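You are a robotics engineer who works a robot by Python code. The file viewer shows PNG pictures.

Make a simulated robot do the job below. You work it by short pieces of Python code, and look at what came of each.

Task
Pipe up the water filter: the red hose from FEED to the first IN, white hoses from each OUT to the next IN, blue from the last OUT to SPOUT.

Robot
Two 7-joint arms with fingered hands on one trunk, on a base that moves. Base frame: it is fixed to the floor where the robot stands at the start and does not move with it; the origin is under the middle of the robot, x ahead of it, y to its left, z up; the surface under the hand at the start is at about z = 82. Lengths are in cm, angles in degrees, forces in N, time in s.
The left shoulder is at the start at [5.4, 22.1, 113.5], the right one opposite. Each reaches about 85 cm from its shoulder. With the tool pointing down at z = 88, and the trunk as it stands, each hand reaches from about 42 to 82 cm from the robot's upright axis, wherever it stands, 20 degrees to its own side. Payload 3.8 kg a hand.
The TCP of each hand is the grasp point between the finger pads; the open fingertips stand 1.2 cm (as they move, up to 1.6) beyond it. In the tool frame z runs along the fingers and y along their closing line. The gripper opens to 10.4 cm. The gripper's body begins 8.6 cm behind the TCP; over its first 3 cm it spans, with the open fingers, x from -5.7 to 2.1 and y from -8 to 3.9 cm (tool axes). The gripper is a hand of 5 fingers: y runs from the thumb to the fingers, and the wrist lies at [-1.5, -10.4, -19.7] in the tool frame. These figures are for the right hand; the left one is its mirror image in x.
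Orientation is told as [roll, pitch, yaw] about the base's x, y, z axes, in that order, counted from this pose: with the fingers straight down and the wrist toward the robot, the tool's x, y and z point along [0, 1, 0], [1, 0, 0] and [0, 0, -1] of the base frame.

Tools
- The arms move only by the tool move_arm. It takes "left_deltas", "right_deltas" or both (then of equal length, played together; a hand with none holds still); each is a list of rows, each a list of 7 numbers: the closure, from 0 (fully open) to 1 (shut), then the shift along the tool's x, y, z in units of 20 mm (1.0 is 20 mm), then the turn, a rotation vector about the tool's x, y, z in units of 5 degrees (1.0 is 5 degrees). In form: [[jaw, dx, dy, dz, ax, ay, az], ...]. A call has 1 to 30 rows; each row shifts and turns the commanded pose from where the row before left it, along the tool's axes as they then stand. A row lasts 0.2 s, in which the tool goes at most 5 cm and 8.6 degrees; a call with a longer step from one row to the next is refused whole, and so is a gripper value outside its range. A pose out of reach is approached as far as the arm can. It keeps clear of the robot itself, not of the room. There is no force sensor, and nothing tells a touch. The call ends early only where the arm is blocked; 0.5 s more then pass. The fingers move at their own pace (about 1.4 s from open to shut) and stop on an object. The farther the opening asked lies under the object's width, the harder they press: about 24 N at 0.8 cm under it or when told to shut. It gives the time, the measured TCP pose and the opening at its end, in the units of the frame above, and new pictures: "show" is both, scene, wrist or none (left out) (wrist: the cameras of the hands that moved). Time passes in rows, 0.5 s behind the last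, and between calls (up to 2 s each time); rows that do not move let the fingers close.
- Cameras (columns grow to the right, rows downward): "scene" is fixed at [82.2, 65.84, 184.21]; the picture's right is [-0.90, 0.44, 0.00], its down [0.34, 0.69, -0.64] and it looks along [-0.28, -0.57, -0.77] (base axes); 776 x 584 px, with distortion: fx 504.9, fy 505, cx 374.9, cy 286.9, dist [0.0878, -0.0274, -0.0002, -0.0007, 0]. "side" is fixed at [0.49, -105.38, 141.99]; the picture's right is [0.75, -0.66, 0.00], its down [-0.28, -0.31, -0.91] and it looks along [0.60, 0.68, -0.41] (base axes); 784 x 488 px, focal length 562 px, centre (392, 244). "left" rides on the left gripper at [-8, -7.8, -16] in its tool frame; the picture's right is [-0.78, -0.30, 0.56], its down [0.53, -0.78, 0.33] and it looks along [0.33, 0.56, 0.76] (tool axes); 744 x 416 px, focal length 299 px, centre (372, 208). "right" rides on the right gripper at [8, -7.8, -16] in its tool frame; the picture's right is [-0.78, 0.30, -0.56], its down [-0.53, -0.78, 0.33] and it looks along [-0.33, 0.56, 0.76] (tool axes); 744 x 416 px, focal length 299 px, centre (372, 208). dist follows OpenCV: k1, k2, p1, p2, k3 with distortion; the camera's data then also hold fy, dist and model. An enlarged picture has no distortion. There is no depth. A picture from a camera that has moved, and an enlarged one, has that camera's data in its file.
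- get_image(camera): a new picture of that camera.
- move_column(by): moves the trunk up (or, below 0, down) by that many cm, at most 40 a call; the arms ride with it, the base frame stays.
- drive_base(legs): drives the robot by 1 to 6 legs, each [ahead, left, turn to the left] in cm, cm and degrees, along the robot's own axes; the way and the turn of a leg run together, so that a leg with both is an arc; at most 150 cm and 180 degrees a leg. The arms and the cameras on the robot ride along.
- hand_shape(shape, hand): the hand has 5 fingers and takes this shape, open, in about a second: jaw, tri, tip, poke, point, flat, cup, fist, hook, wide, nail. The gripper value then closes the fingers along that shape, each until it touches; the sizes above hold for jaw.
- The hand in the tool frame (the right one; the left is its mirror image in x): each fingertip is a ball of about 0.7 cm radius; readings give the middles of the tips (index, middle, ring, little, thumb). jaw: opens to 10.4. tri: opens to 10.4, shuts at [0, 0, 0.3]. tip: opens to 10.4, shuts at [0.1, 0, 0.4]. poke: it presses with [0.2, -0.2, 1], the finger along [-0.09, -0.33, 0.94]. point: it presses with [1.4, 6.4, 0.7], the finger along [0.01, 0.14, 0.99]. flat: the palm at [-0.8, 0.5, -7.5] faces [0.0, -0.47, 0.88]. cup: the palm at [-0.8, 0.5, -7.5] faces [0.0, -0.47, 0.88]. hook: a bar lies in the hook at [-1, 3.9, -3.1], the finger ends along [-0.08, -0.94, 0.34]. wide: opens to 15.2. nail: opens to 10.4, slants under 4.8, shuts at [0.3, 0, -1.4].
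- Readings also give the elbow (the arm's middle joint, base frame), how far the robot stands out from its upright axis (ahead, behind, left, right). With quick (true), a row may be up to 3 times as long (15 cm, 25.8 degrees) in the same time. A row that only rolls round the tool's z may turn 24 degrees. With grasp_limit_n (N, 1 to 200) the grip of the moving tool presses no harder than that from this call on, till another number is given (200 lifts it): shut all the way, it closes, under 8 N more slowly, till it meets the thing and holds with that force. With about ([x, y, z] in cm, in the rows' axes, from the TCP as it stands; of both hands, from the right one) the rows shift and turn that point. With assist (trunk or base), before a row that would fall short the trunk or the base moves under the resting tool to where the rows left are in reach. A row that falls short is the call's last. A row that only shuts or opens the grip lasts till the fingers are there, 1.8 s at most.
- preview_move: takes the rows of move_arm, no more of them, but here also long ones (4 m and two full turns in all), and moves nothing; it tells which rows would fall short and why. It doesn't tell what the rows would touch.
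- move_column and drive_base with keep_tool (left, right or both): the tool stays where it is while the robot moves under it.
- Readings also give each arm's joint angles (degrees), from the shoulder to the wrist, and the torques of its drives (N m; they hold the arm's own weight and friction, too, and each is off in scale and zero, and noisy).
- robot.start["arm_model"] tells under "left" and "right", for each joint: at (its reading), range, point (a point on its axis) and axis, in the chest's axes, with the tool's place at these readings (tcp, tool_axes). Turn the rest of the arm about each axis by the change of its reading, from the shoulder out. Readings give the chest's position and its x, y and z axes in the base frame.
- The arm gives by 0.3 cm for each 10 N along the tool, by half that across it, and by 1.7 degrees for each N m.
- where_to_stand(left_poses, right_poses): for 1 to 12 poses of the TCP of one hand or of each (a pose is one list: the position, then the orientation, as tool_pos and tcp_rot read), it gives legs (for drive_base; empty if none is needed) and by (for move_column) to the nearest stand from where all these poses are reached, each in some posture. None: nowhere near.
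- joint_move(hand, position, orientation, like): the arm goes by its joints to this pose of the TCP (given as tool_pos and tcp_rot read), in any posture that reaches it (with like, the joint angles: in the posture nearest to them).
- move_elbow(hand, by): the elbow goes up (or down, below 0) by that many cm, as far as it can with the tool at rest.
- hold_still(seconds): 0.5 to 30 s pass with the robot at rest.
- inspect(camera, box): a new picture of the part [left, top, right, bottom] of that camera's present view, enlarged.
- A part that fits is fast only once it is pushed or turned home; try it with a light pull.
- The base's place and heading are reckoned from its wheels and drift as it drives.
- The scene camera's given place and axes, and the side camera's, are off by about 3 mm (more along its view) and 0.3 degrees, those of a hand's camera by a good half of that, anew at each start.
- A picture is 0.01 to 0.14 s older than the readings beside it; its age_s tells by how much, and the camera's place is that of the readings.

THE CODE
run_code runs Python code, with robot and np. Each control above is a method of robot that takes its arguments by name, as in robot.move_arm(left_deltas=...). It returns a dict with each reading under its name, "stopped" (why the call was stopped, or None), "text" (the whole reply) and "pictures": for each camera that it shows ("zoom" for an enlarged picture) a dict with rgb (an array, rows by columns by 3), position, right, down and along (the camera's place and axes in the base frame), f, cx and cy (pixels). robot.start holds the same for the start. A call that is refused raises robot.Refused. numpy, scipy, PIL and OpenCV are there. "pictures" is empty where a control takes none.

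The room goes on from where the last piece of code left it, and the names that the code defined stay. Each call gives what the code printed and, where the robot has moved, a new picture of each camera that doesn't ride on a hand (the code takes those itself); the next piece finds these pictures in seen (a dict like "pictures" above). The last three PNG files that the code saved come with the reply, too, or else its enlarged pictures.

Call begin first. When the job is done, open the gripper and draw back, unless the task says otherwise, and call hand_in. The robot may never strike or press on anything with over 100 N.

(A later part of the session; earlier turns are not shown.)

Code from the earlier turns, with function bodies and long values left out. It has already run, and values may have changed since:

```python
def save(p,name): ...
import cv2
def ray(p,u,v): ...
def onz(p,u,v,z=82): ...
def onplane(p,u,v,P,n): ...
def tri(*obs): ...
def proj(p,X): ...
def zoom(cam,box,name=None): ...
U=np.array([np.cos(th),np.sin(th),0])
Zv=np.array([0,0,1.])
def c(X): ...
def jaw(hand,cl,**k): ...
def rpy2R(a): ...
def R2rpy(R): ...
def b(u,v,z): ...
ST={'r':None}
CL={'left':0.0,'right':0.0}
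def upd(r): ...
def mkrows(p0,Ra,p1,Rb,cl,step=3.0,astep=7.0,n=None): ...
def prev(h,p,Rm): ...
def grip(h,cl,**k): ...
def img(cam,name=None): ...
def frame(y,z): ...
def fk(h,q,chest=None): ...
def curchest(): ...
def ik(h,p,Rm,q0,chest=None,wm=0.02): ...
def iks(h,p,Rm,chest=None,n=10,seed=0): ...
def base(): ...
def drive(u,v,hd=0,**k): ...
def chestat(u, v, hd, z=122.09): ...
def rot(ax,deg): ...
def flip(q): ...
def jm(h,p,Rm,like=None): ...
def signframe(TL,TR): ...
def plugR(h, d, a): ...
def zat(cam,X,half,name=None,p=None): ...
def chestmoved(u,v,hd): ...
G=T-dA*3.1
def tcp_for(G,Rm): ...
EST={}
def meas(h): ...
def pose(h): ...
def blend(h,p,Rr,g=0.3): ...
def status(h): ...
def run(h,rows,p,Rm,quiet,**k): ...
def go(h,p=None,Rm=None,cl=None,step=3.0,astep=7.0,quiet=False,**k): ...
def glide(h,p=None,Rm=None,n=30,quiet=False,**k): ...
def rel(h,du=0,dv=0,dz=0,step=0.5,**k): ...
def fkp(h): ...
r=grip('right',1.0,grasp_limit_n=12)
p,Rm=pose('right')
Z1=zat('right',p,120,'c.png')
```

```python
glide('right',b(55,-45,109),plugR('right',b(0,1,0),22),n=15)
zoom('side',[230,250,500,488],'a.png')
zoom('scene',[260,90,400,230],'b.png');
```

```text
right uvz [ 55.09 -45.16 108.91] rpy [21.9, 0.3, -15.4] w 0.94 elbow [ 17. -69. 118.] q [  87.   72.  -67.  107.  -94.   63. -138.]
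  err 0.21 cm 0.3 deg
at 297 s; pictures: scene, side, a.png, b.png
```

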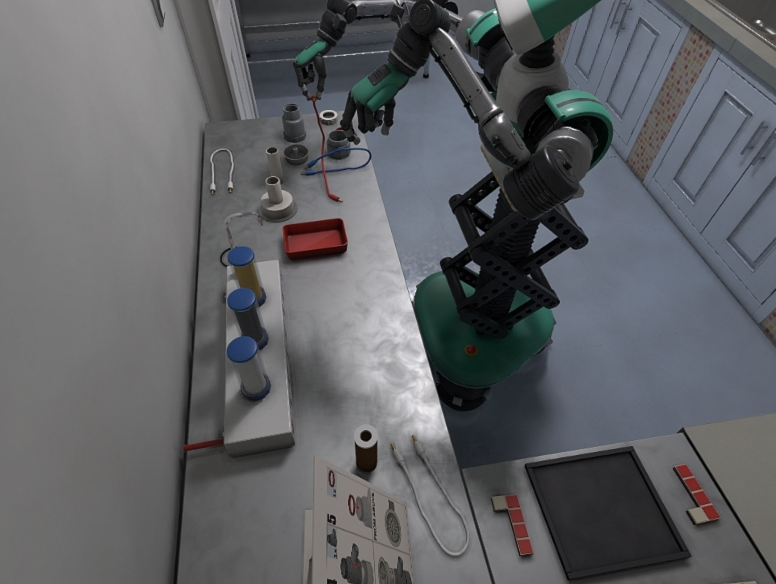

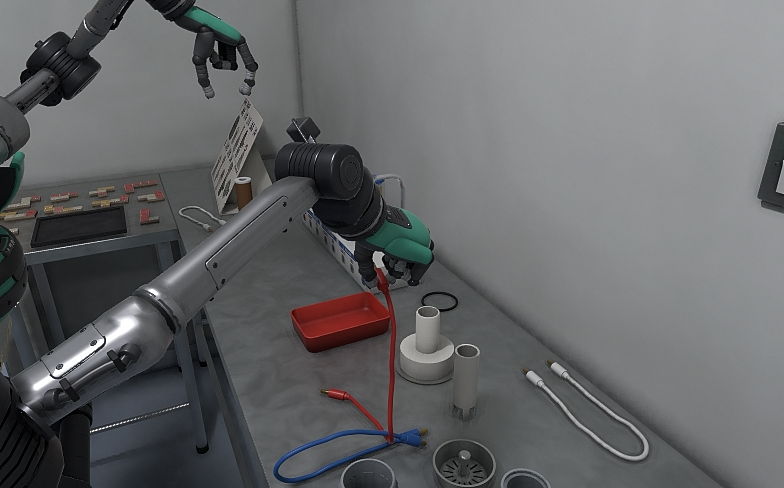

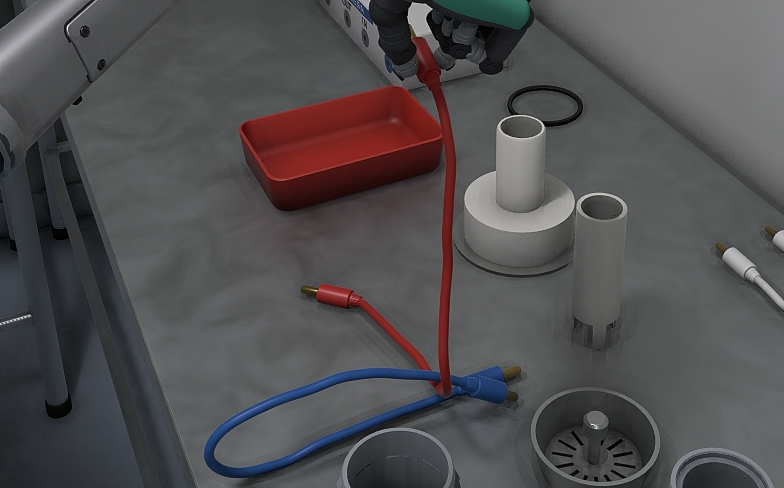

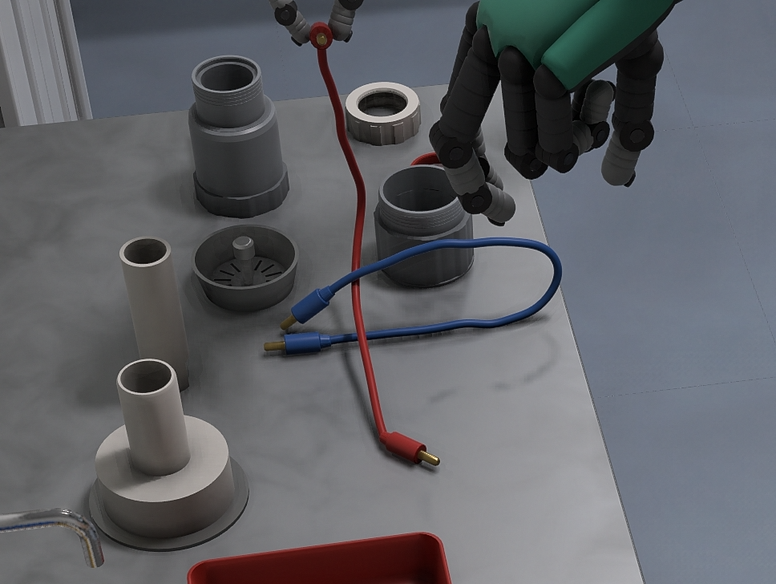

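```python
glide('right',b(55,-43,115),n=12)
zoom('side',[230,250,500,488],'a.png')
zoom('scene',[260,90,400,230],'b.png');
```

```text
right uvz [ 55.02 -43.06 114.78] rpy [21.9, 0.3, -15.4] w 0.86 elbow [ 19. -68. 119.] q [  96.   67.  -67.  104.  -92.   71. -135.]
  err 0.23 cm 0.2 deg
at 301 s; pictures: scene, side, a.png, b.png
```

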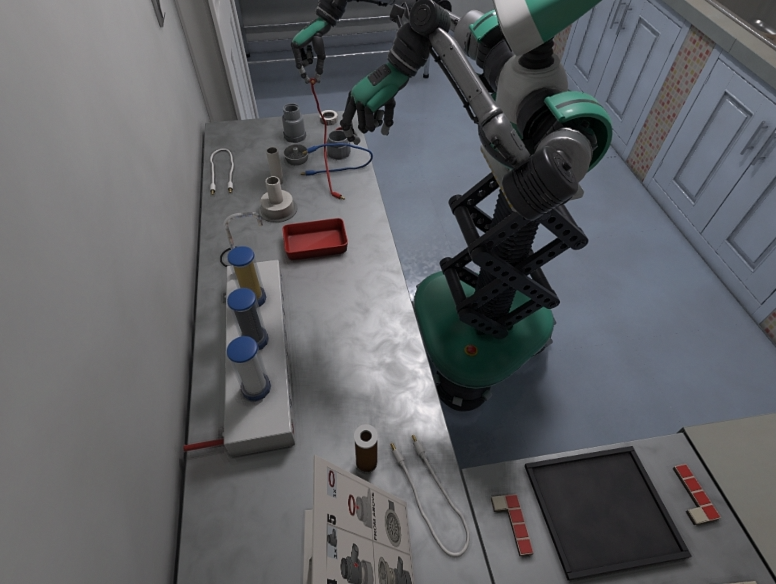

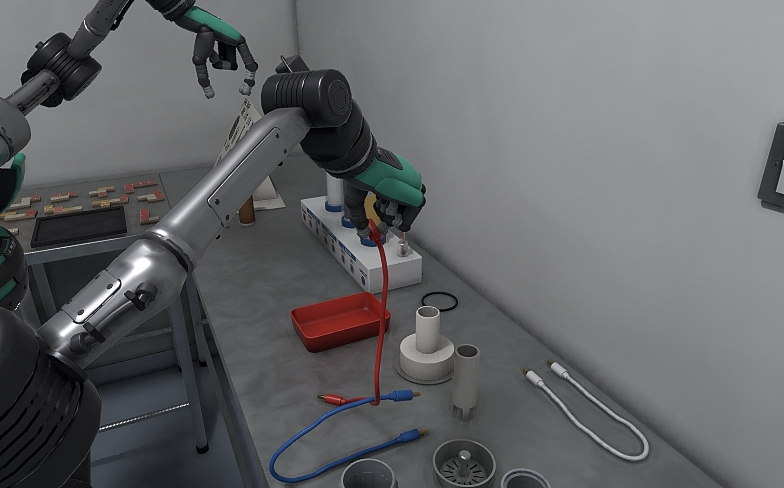

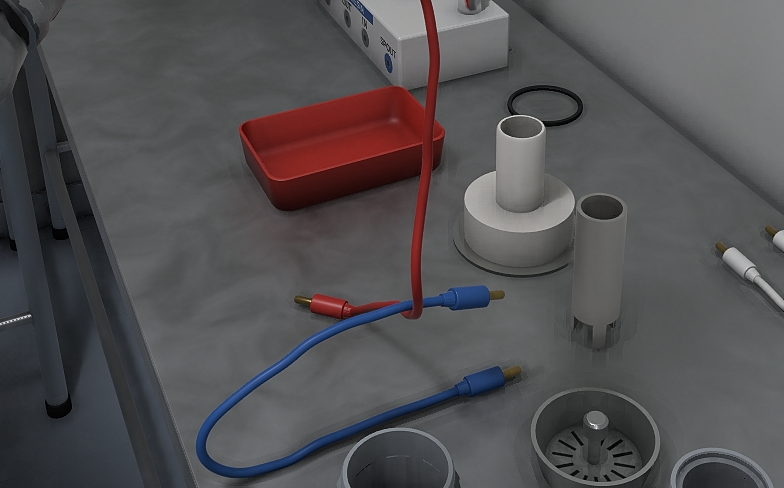

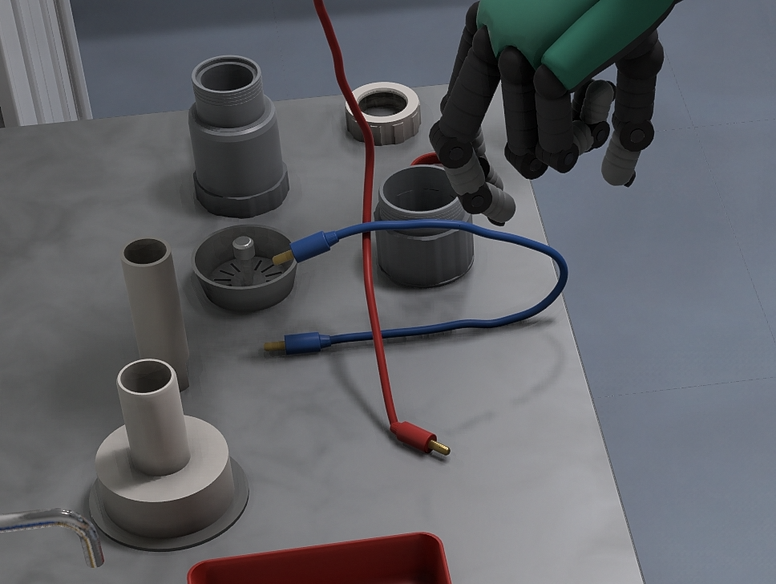

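```python
glide('right',b(57,-42,121),n=14)
zoom('side',[230,250,500,488],'a.png')
zoom('scene',[260,90,400,230],'b.png');
```

```text
right uvz [ 57.16 -42.14 120.81] rpy [21.9, 0.3, -15.4] w 0.95 elbow [ 23. -66. 122.] q [ 102.   58.  -65.   94.  -92.   79. -136.]
  err 0.29 cm 0.2 deg
at 304 s; pictures: scene, side, a.png, b.png
```

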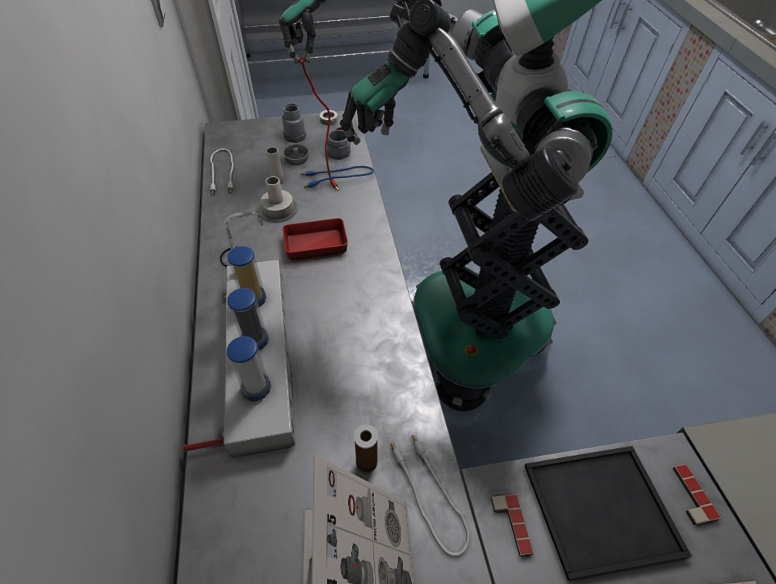

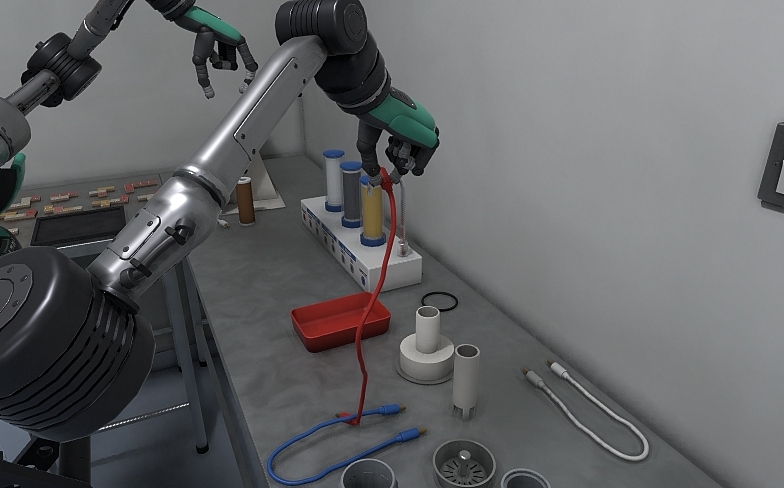

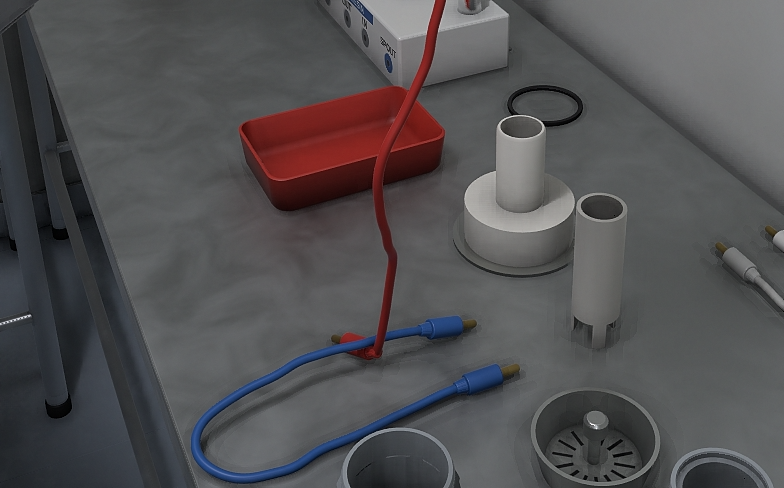

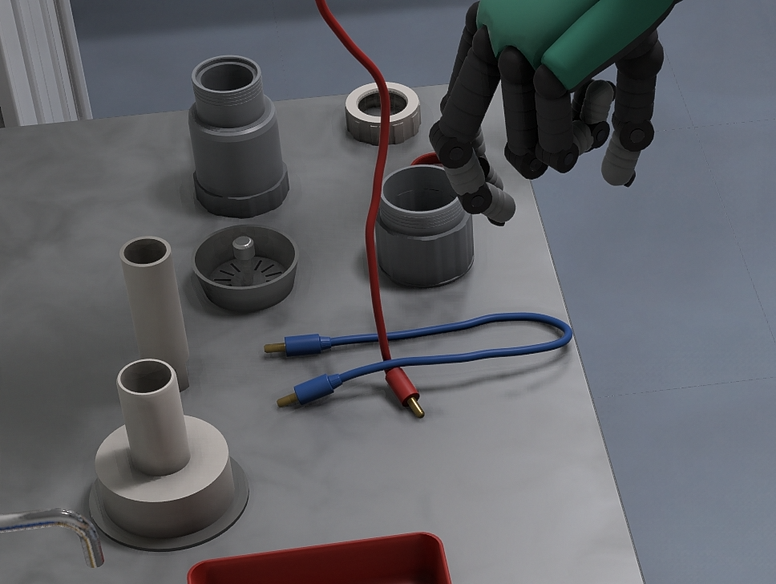

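```python
glide('right',b(58,-42,127),n=14)
zoom('side',[230,250,500,488],'a.png')
zoom('scene',[260,90,400,230],'b.png');
```

```text
right uvz [ 57.93 -42.08 126.88] rpy [21.9, 0.3, -15.4] w 0.95 elbow [ 25. -63. 125.] q [ 109.   51.  -63.   83.  -91.   86. -139.]
  err 0.16 cm 0.1 deg
at 309 s; pictures: scene, side, a.png, b.png
```

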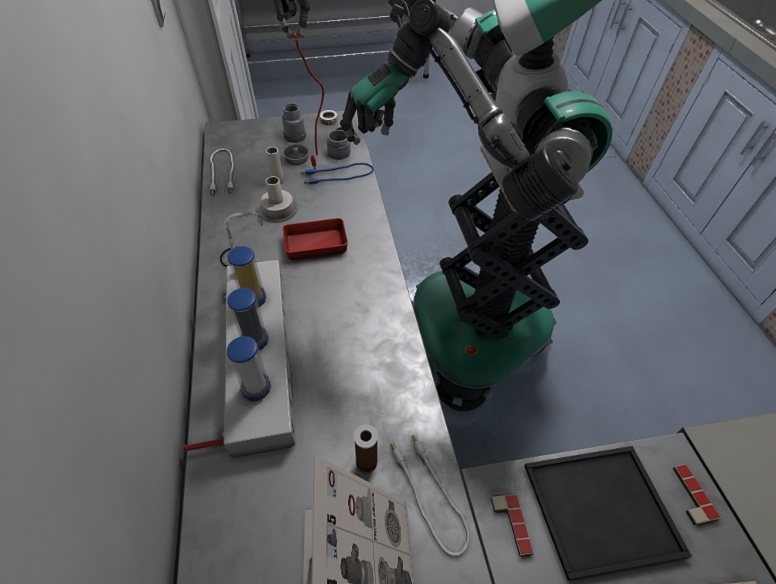

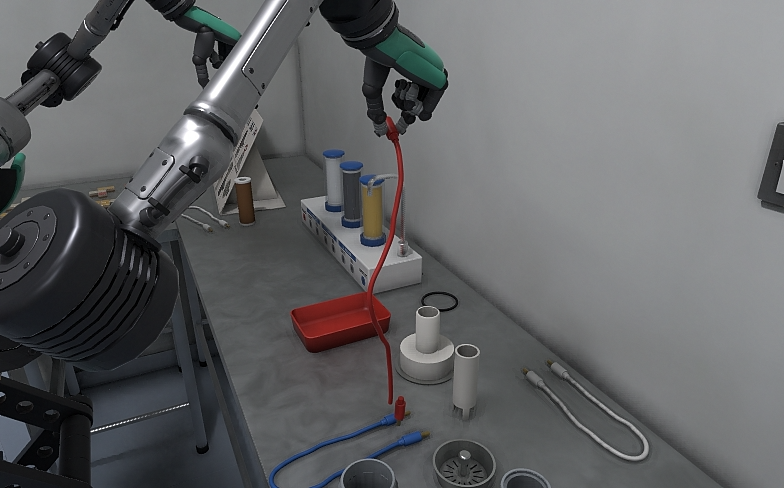

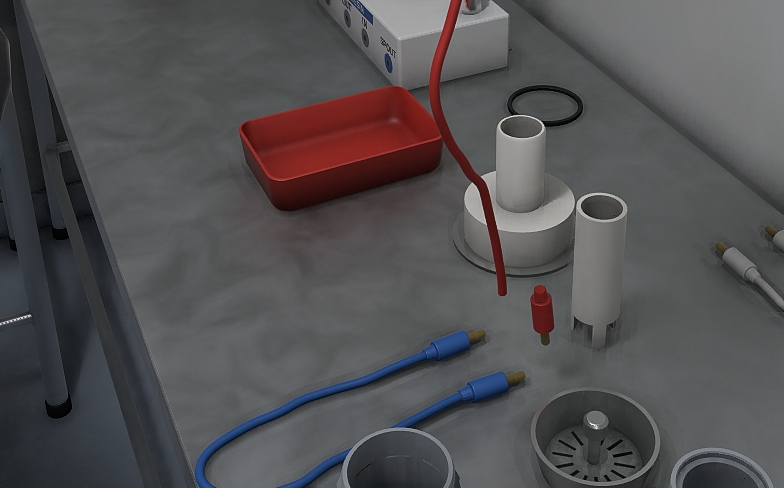

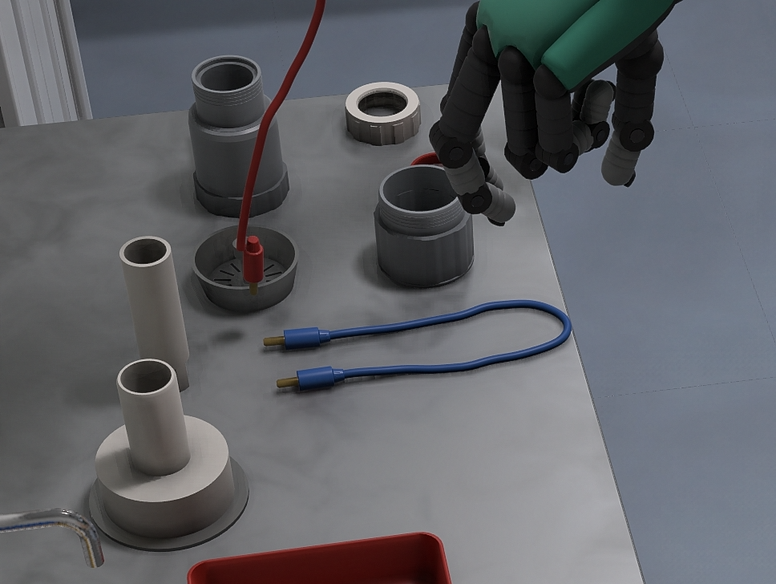

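```python
glide('right',b(52,-36,135),n=16)
upd(robot.hold_still(seconds=2))
zoom('side',[230,200,500,440],'a.png')
p,Rm=pose('right');Z1=zat('right',p,150,'c.png')
```

```text
right uvz [ 52.06 -36.1  134.94] rpy [21.9, 0.2, -15.4] w 0.95 elbow [ 25. -61. 129.] q [ 120.   45.  -63.   84.  -88.   95. -128.]
  err 0.13 cm 0.0 deg
at 319 s; pictures: scene, side, a.png, c.png
```

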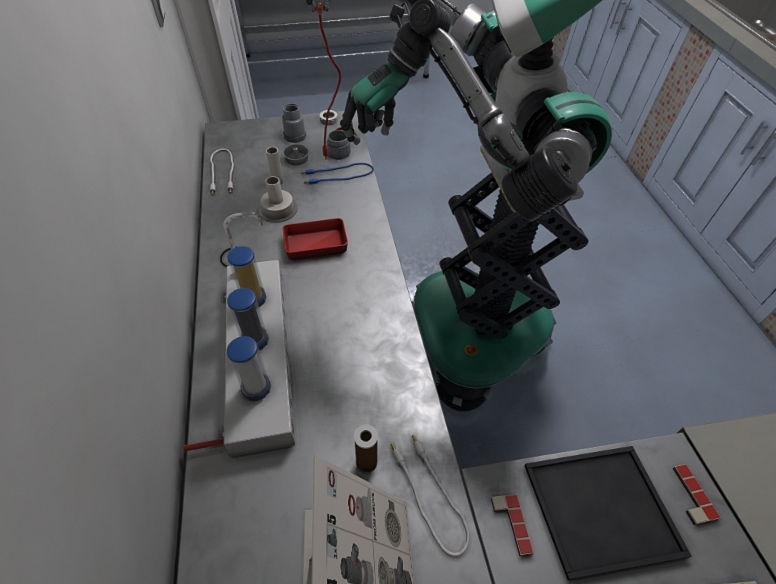

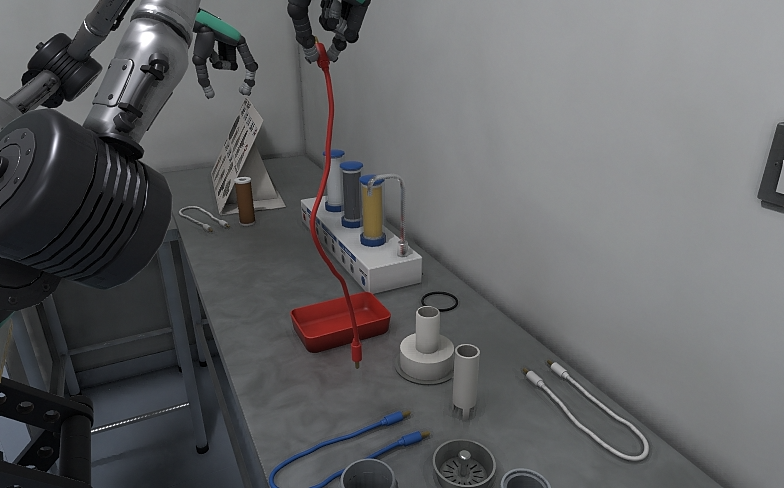

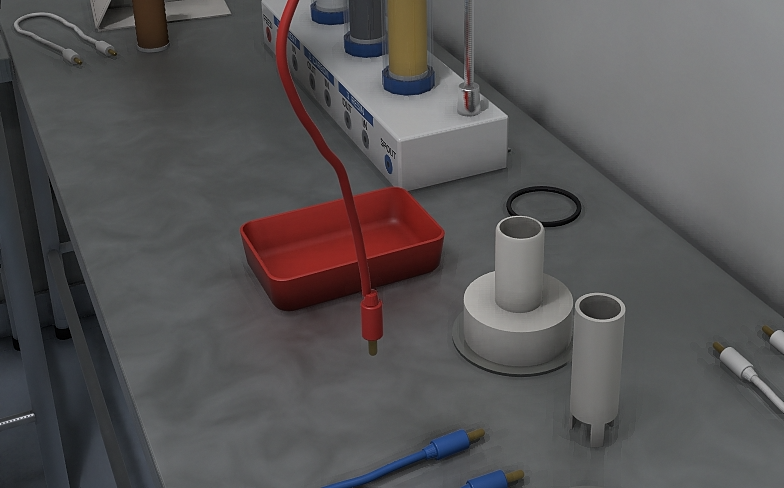

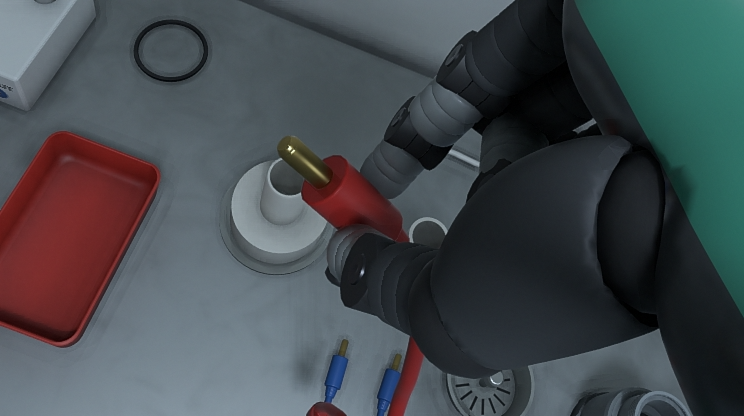

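```python
go('left',b(36,25,128),rpy2R([0,0,10]))
glide('right',b(48,-34,137),n=10)
glide('right',b(50,-6,137),plugR('right',b(1,1,0),22),n=30)
drive(6,8,0)
status('right');status('left')
```

```text
left uvz [ 35.79  25.17 127.99] rpy [0.1, -0.1, 9.6] w 4.51 elbow [  8.  31. 122.] q [ 127.   88.  -66.  109.  -98.  114. -143.]
  err 0.27 cm 0.4 deg
right uvz [ 47.9  -34.   137.03] rpy [21.9, 0.2, -15.4] w 0.95 elbow [ 25. -60. 131.] q [ 123.   44.  -61.   89.  -86.   99. -122.]
  err 0.11 cm 0.0 deg
right uvz [ 50.02  -5.83 137.28] rpy [22.2, 0.0, -60.5] w 0.95 elbow [ 22. -30. 139.] q [146. -18. -92.  37. -88. 104. -78.]
  err 0.33 cm 0.2 deg
base (array([6.45, 9.19]), np.float64(0.6999999999999993)) [51.4, 38.0, 57.2, 33.1]
right uvz [ 54.89  22.98 137.2 ] rpy [22.3, 0.1, -60.1] w 0.95 elbow [ 28.  -1. 139.] q [146. -18. -92.  37. -88. 104. -77.]
left uvz [ 40.47  54.2  128.21] rpy [0.1, -0.3, 10.0] w 4.51 elbow [ 12.  60. 122.] q [ 127.   88.  -66.  109.  -98.  114. -143.]
at 336 s; pictures: scene, side
```

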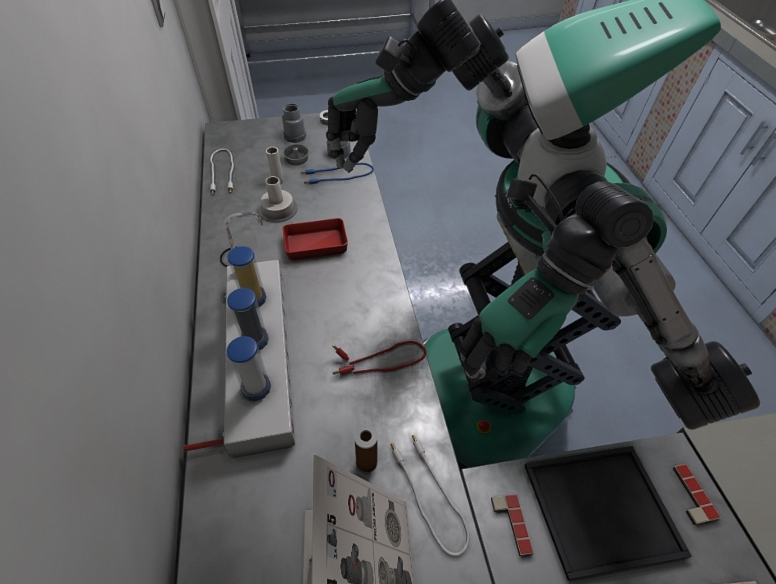

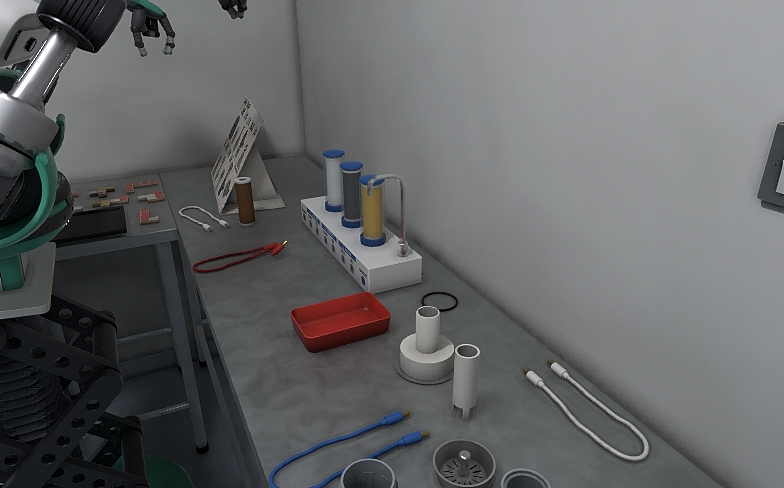

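```python
r=upd(robot.hold_still(seconds=2));print(r['right_width'],r['right_fingertips'])
Sa=zoom('scene',[290,320,450,490],'a.png');Da=zoom('side',[170,160,330,290],'b.png')
print(proj(Sa,b(56.27,47.37,95.37)),proj(Da,b(56.27,47.37,95.37)))
```

```text
0.0 [[0.4, 0.35, 0.36], [-0.83, -0.22, -5.88], [-2.54, -0.44, -6.55], [-3.78, -0.59, -7.05], [-0.05, -0.48, 0.22]]
[372.15 397.92] [360.61  65.54]
at 338 s; pictures: scene, side, a.png, b.png
```

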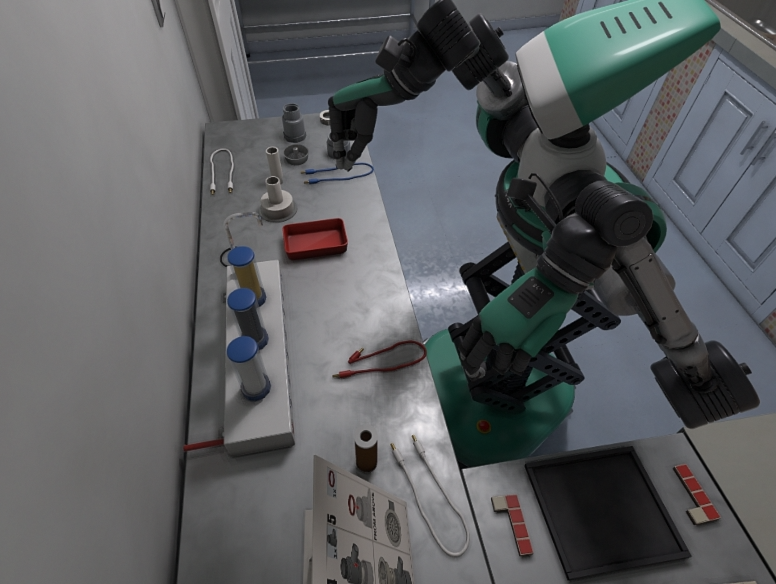

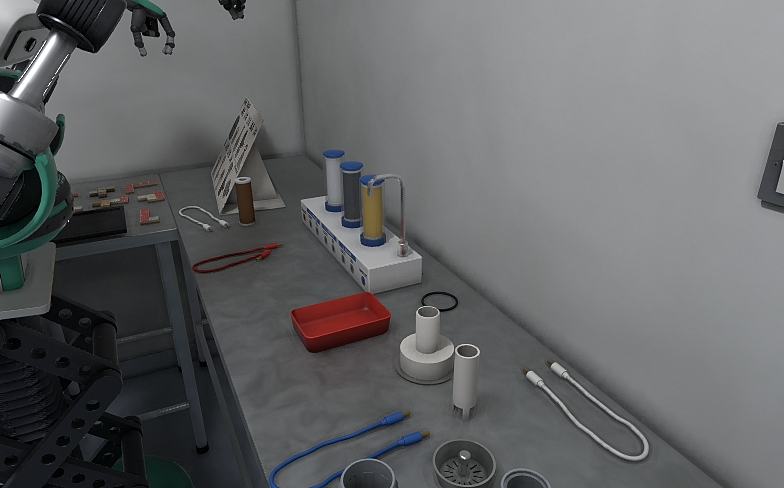

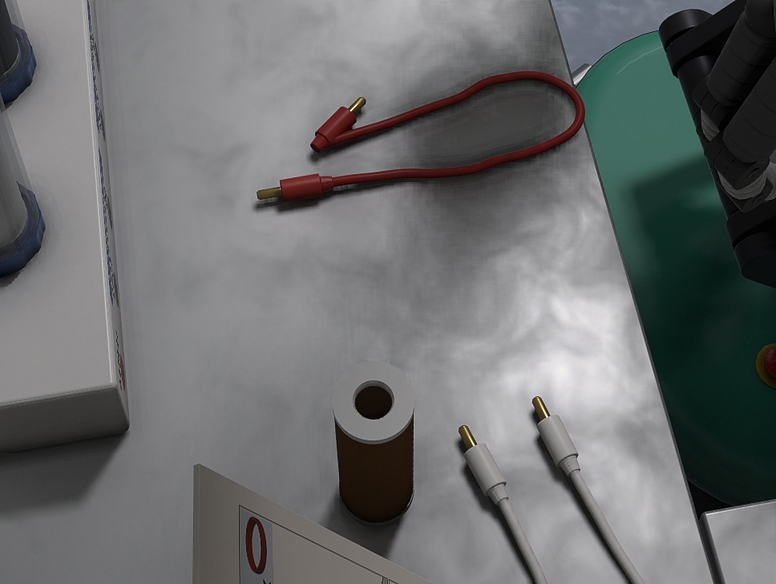

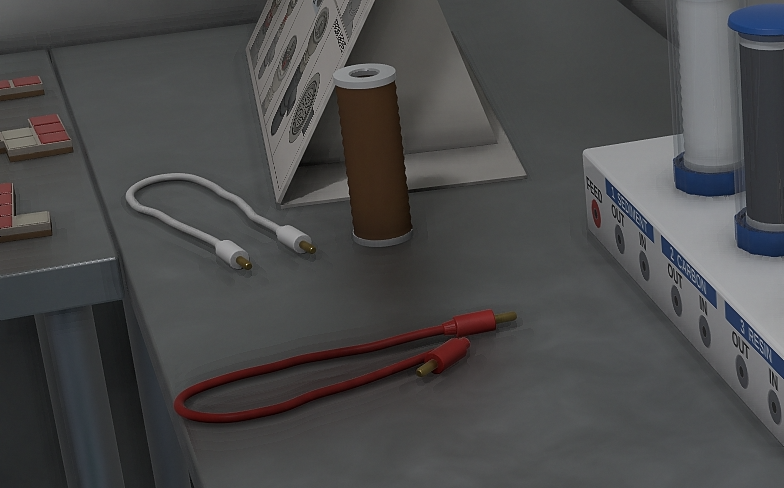

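```python
go('right',b(48,-15,122),rpy2R([0,0,-15.4]),cl=0.6)
go('right',b(40,-28,120),rpy2R([0,0,-25]))
CL['left']=0;upd(robot.hand_shape(shape='tip',hand='left'))
go('left',b(50,32,112),plugR('left',U,22),cl=0.65)
go('left',b(55,26,92))
La=img('left','a.png')
Lz=zoom('left',[430,130,690,330],'b.png')
Dp=zoom('side',[295,195,385,290],'c.png')
```

```text
right uvz [ 47.92 -15.06 121.99] rpy [-0.1, 0.0, -15.2] w 4.01 elbow [ 20. -40. 126.] q [ 134.   71.  -87.  121.  -88.   93. -130.]
  err 0.10 cm 0.2 deg
right uvz [ 40.09 -28.17 119.99] rpy [0.2, -0.2, -25.0] w 4.01 elbow [ 10. -43. 118.] q [ 135.   98.  -81.  129.  -88.  102. -141.]
  err 0.19 cm 0.3 deg
left uvz [ 50.01  31.97 111.99] rpy [-22.0, -0.2, 74.2] w 3.58 elbow [ 27.  51. 132.] q [ 137.   48. -113.  124.  -95.  111.  -19.]
  err 0.03 cm 0.4 deg
left uvz [54.94 26.28 92.03] rpy [-22.0, -0.2, 74.2] w 3.58 elbow [ 36.  42. 126.] q [ 114.   28. -125.  110. -109.   94.   -2.]
  err 0.29 cm 0.3 deg
at 350 s; pictures: scene, side, a.png, b.png, c.png
```

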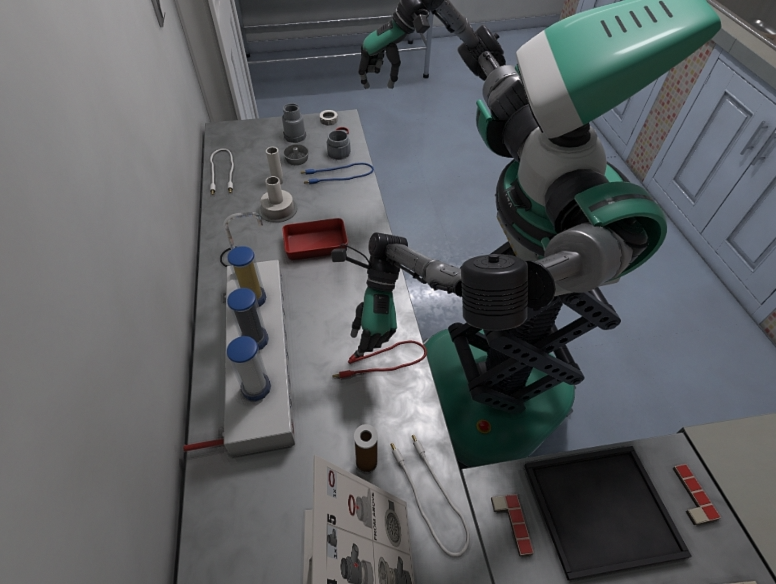

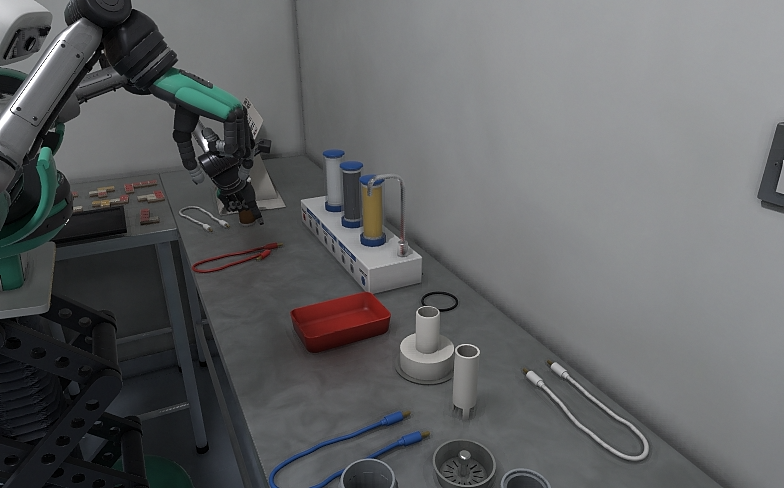

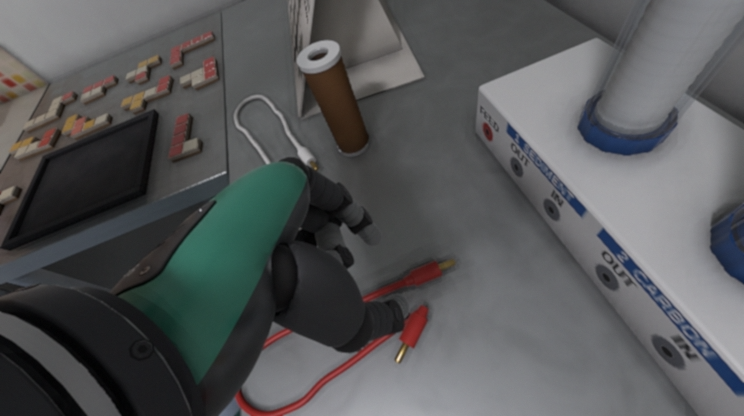

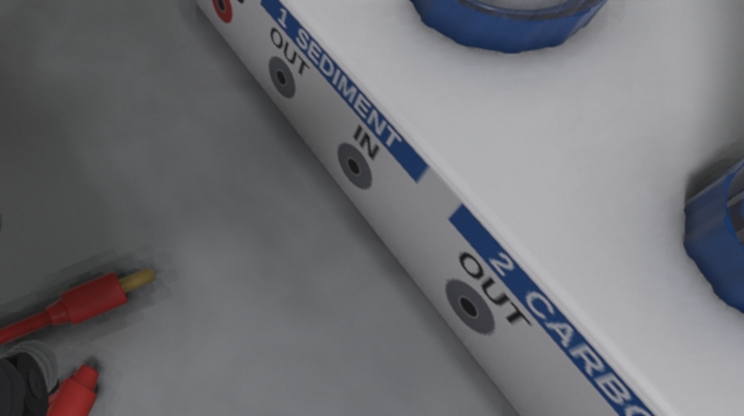

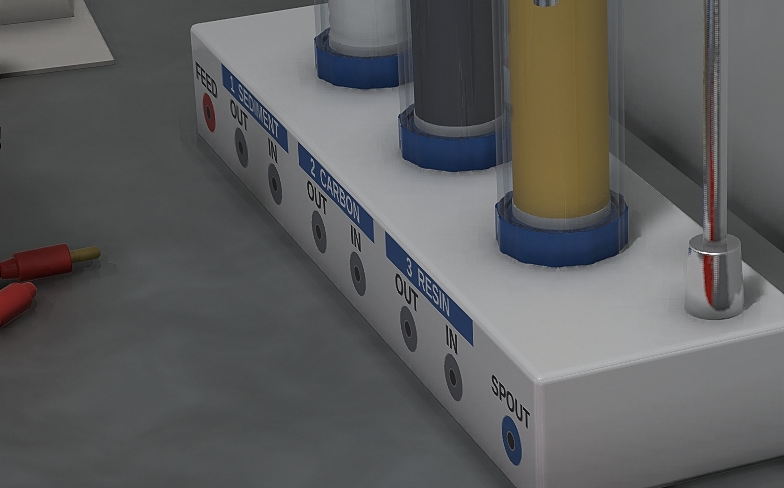

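```python
PN=['FEED','OUT1','IN1','OUT2','IN2','OUT3','IN3','SPOUT']
DP=dict(zip(PN,[(209,112),(241,148),(275,184),(319,232),(358,274),(408,329),(453,378),(511,440)]))
def darkc(p,u,v,rad=7):
    g=cv2.GaussianBlur(np.asarray(p['rgb']).astype(np.float32).max(2),(0,0),0.8)
    u0,v0=int(round(u)),int(round(v));w=g[v0-rad:v0+rad+1,u0-rad:u0+rad+1]
    t=w.min()+0.45*(np.percentile(w,70)-w.min());m=np.clip(t-w,0,None)
    yy,xx=np.mgrid[-rad:rad+1,-rad:rad+1];return u0+(m*xx).sum()/m.sum(),v0+(m*yy).sum()/m.sum()
for n in PN: DP[n]=darkc(Dp,*DP[n],rad=8)
print({k:np.round(v,1) for k,v in DP.items()})
obs={n:[(La,)+darkc(La,*uv,rad=4)] for n,uv in zip(PN,[(487,131),(516,167),(552,209),(607,277),(668,351)])}
for n in obs: X,e=tri(obs[n][0],(Dp,)+DP[n]);print(n,c(X),e)
go('left',b(60,35,90),quiet=True);Lb=img('left','a.png')
go('left',b(56.5,25.5,87.5),quiet=True);Lc=img('left','b.png')
Lz=zoom('left',[330,170,510,330],'c.png')
```

```text
{'FEED': array([208. , 112.4]), 'OUT1': array([240.6, 147.8]), 'IN1': array([274., 184.]), 'OUT2': array([318. , 231.7]), 'IN2': array([356.7, 273.7]), 'OUT3': array([407.3, 328.5]), 'IN3': array([452.2, 377.2]), 'SPOUT': array([510.4, 440.4])}
FEED [70.36 39.1  84.33] [0.1, 0.1]
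OUT1 [70.36 33.61 84.3 ] [0.08, 0.08]
IN1 [70.34 28.26 84.31] [0.06, 0.06]
OUT2 [70.32 21.66 84.31] [0.05, 0.05]
IN2 [70.31 16.26 84.31] [0.04, 0.04]
at 353 s; pictures: scene, side, a.png, b.png, c.png
```

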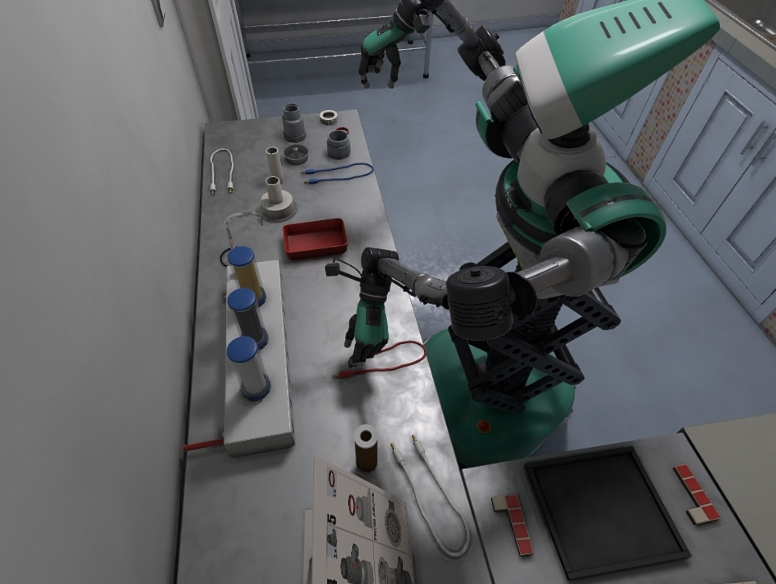

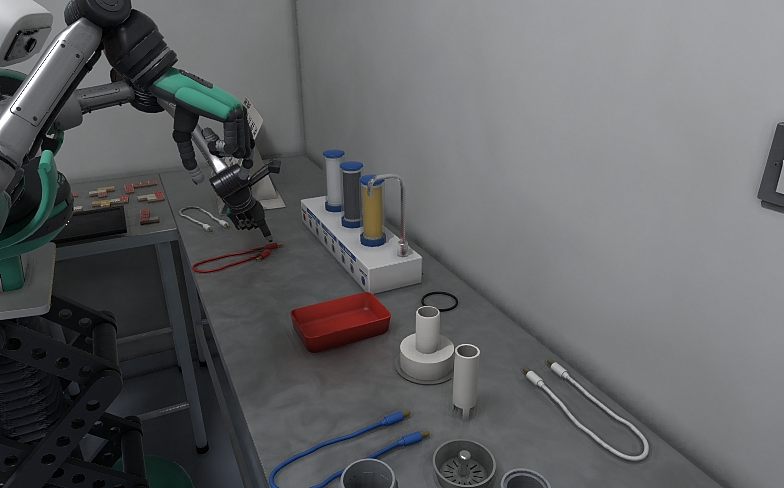

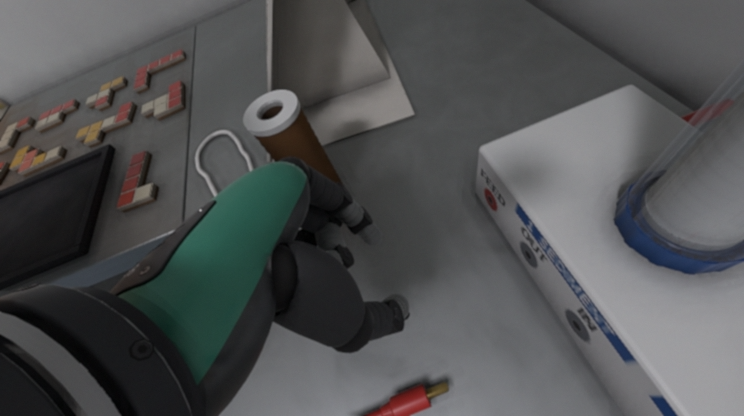

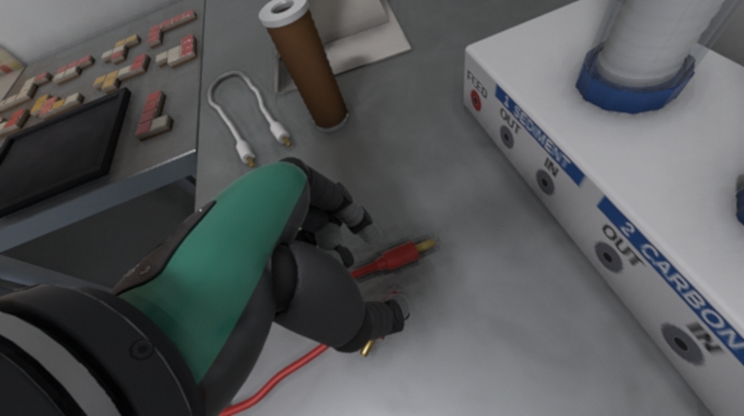

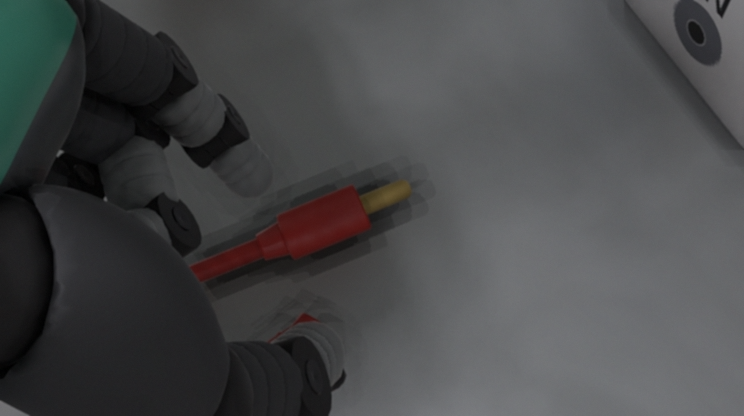

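```python
for n,uv in zip(PN,[(490,199),(529,256),(577,324)]): obs[n].append((Lb,)+darkc(Lb,*uv,rad=4))
for n,uv in zip(PN,[(476,100),(506,137),(545,182),(608,257),(682,345)]): obs[n].append((Lc,)+darkc(Lc,*uv,rad=4))
for n in obs: X,e=tri(*obs[n]);X2,e2=tri(*obs[n],(Dp,)+DP[n]);print(n,c(X),e,c(X2),e2)
X,e=tri((La,455,263),(Lb,448,387),(Lz,411,187));print('tip',c(X),e)
X,e=tri((La,455,263),(Lb,448,387),(Lz,411,187),(Dp,101,252));print('tip',c(X),e)
for z in [82.6,82.9]:
    T=onz(Lz,411,187,z);E=onz(Lz,260,248,z);print(c(T),c(E),np.linalg.norm(T-E))
print(c(fkp('left')),c(pose('left')[0]),c(meas('left')[0]))
```

```text
FEED [70.83 39.77 83.51] [0.12, 0.1, 0.04] [70.51 39.3  84.18] [0.16, 0.17, 0.11, 0.1]
OUT1 [70.78 33.99 83.63] [0.14, 0.14, 0.02] [70.5  33.71 84.21] [0.16, 0.2, 0.1, 0.08]
IN1 [70.77 28.41 83.7 ] [0.17, 0.18, 0.03] [70.47 28.26 84.26] [0.16, 0.24, 0.14, 0.08]
OUT2 [70.86 21.73 83.37] [0.09, 0.09] [70.31 21.58 84.35] [0.11, 0.09, 0.03]
IN2 [69.57 16.26 85.64] [0.12, 0.12] [70.3  16.16 84.37] [0.12, 0.12, 0.01]
tip [61.15 27.71 82.13] [0.13, 0.12, 0.04]
tip [61.09 27.6  82.61] [0.16, 0.17, 0.06, 0.07]
[61.11 27.54 82.6 ] [56.03 27.47 82.6 ] 5.077996479917209
[61.07 27.41 82.9 ] [56.06 27.34 82.9 ] 5.010708540695688
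[56.49 25.54 87.41] [56.5  25.48 87.51] [56.49 25.45 87.53]
at 353 s; pictures: none, as the robot has not moved
```

```python
print('other plug',c(onz(La,424,307,82.9)),c(onz(La,397,361,82.9)))
def touchdown(h,zmin=82.5,stepz=0.15):
    p,Rm=pose(h);zc=p[2];hist=[]
    for i in range(12):
        rows=mkrows(p,Rm,p-Zv*stepz,Rm,CL[h],n=1);r=upd(robot.move_arm(**{h+'_deltas':rows}));zc-=stepz
        zf=fkp(h)[2];tq=r[h+'_joint torques'];hist.append((zc,(r[h+'_tool_pos'][2]+zf)/2,tq[0]+tq[2]))
        print('  cmd %.2f meas %.2f fk %.2f tq %.1f'%(zc,r[h+'_tool_pos'][2],zf,tq[0]+tq[2]))
        if len(hist)>=3 and (np.mean([x[2] for x in hist[:2]])-hist[-1][2]>2.6): break
        if zc<zmin: break
    p=p.copy();p[2]=zc;EST[h]=(p,Rm);return hist
T=b(61.1,27.5,82.75);dA=U;G=T-dA*3.15
Rm=plugR('left',dA,22)
go('left',tcp_for(G,Rm)+Zv*2.5,Rm,cl=0.76,step=1.2)
go('left',tcp_for(G,Rm)+Zv*0.85,Rm,step=0.6)
Lz=zoom('left',[310,190,490,330],'a.png')
hist=touchdown('left')
Lz=zoom('left',[310,190,490,330],'b.png');Dz=zoom('side',[235,205,345,275],'c.png')
```

```text
other plug [56.75 24.89 82.9 ] [53.05 21.75 82.9 ]
left uvz [57.73 27.55 85.4 ] rpy [-22.0, -0.1, 74.7] w 2.51 elbow [ 37.  42. 121.] q [ 104.   27. -126.  101. -117.   90.   -4.]
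  err 0.20 cm 0.1 deg
left uvz [57.87 27.48 83.8 ] rpy [-22.0, -0.1, 74.7] w 2.51 elbow [ 37.  42. 119.] q [ 102.   26. -126.   99. -118.   89.   -3.]
  err 0.14 cm 0.1 deg
  cmd 83.74 meas 83.79 fk 83.72 tq 20.5
  cmd 83.59 meas 83.64 fk 83.53 tq 20.2
  cmd 83.44 meas 83.38 fk 83.30 tq 20.0
  cmd 83.29 meas 83.19 fk 83.22 tq 20.1
  cmd 83.14 meas 83.18 fk 83.23 tq 18.1
  cmd 82.99 meas 83.23 fk 83.25 tq 16.0
at 358 s; pictures: scene, side, a.png, b.png, c.png
```

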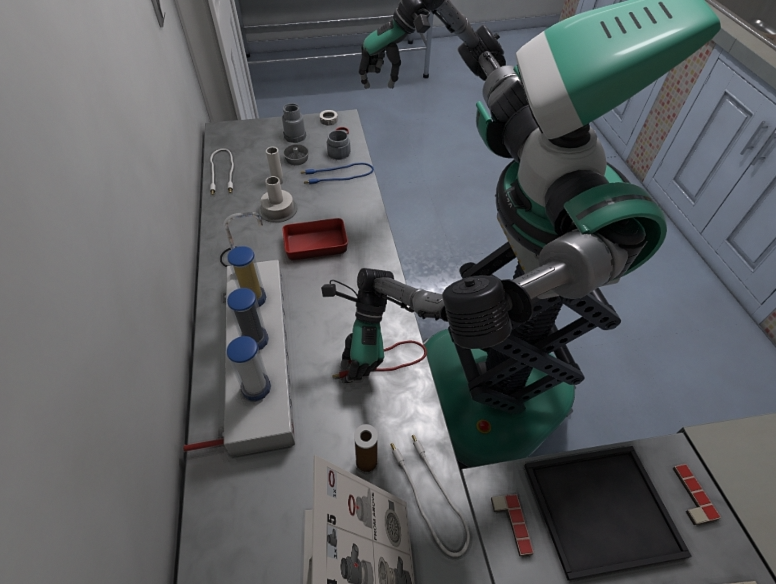

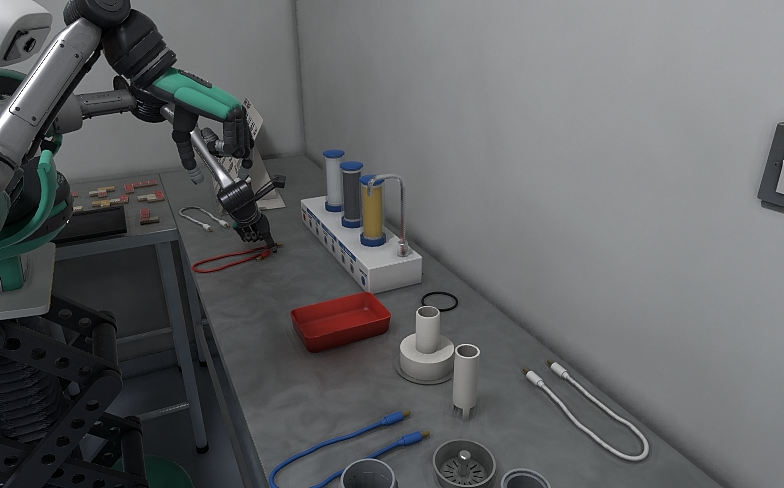

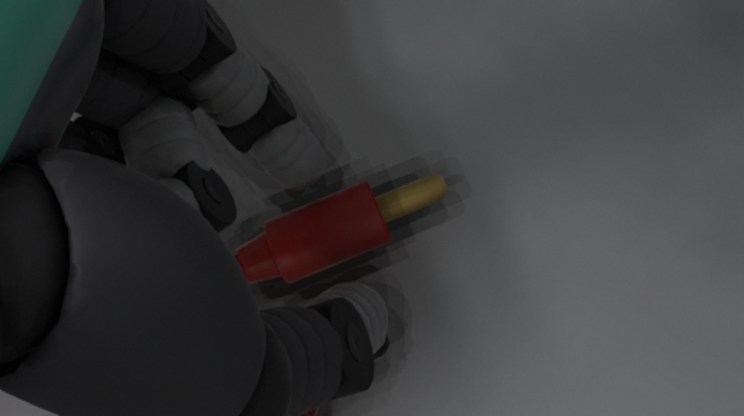

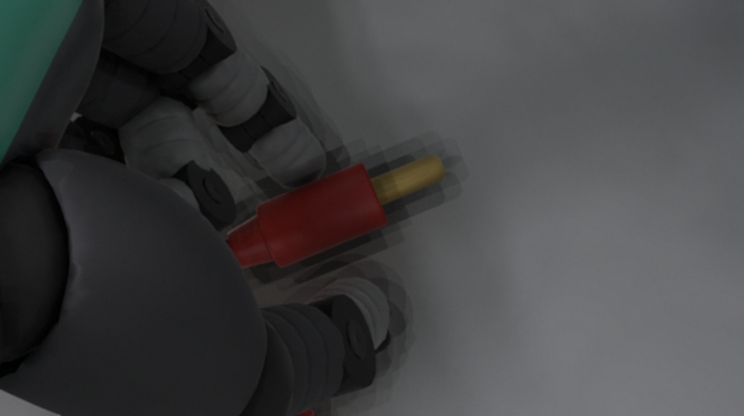

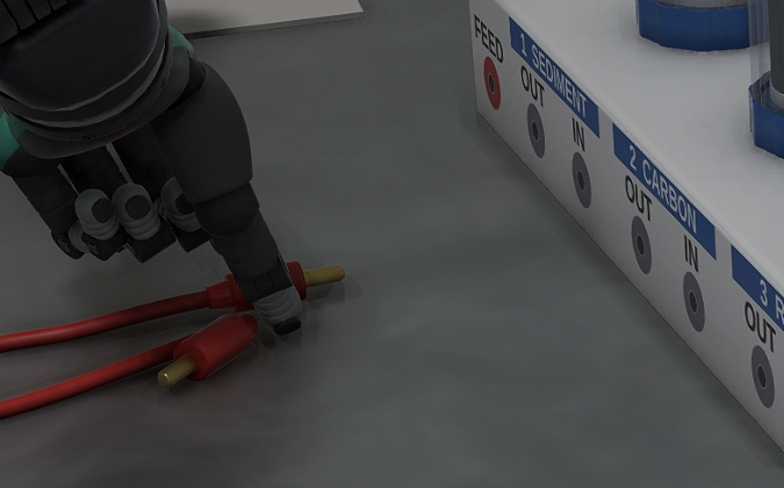

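```python
rel('left',0,0,0.15,quiet=True)
r=grip('left',1.0,grasp_limit_n=14)
r=grip('left',1.0,grasp_limit_n=24)
Lz0=zoom('left',[330,205,470,315],'a.png')
p,Rm=pose('left')
go('left',p+b(1,0.5,1.7),step=0.5);print(ST['r']['left_fingertips'])
Lz=zoom('left',[330,205,470,315],'b.png');Dz=zoom('side',[235,205,345,275],'c.png')
```

```text
left width 1.18 [[-0.24, 1.11, 0.33], [0.84, -0.35, -5.23], [2.51, -0.77, -5.99], [3.63, -0.88, -6.55], [-0.17, -1.16, 0.3]]
left width 0.95 [[-0.24, 1.11, 0.33], [0.94, -0.2, -5.77], [2.5, -0.58, -6.5], [3.69, -0.71, -7.06], [0.3, -1.06, 0.19]]
left uvz [58.73 27.91 84.78] rpy [-22.1, 0.0, 74.7] w 1.02 elbow [ 37.  42. 120.] q [ 103.   26. -126.   98. -118.   88.   -5.]
  err 0.14 cm 0.1 deg
[[-0.15, 1.05, 0.37], [0.85, -0.19, -6.07], [2.48, -0.39, -6.6], [3.63, -0.6, -7.09], [-0.19, -1.16, 0.28]]
at 363 s; pictures: scene, side, a.png, b.png, c.png
```

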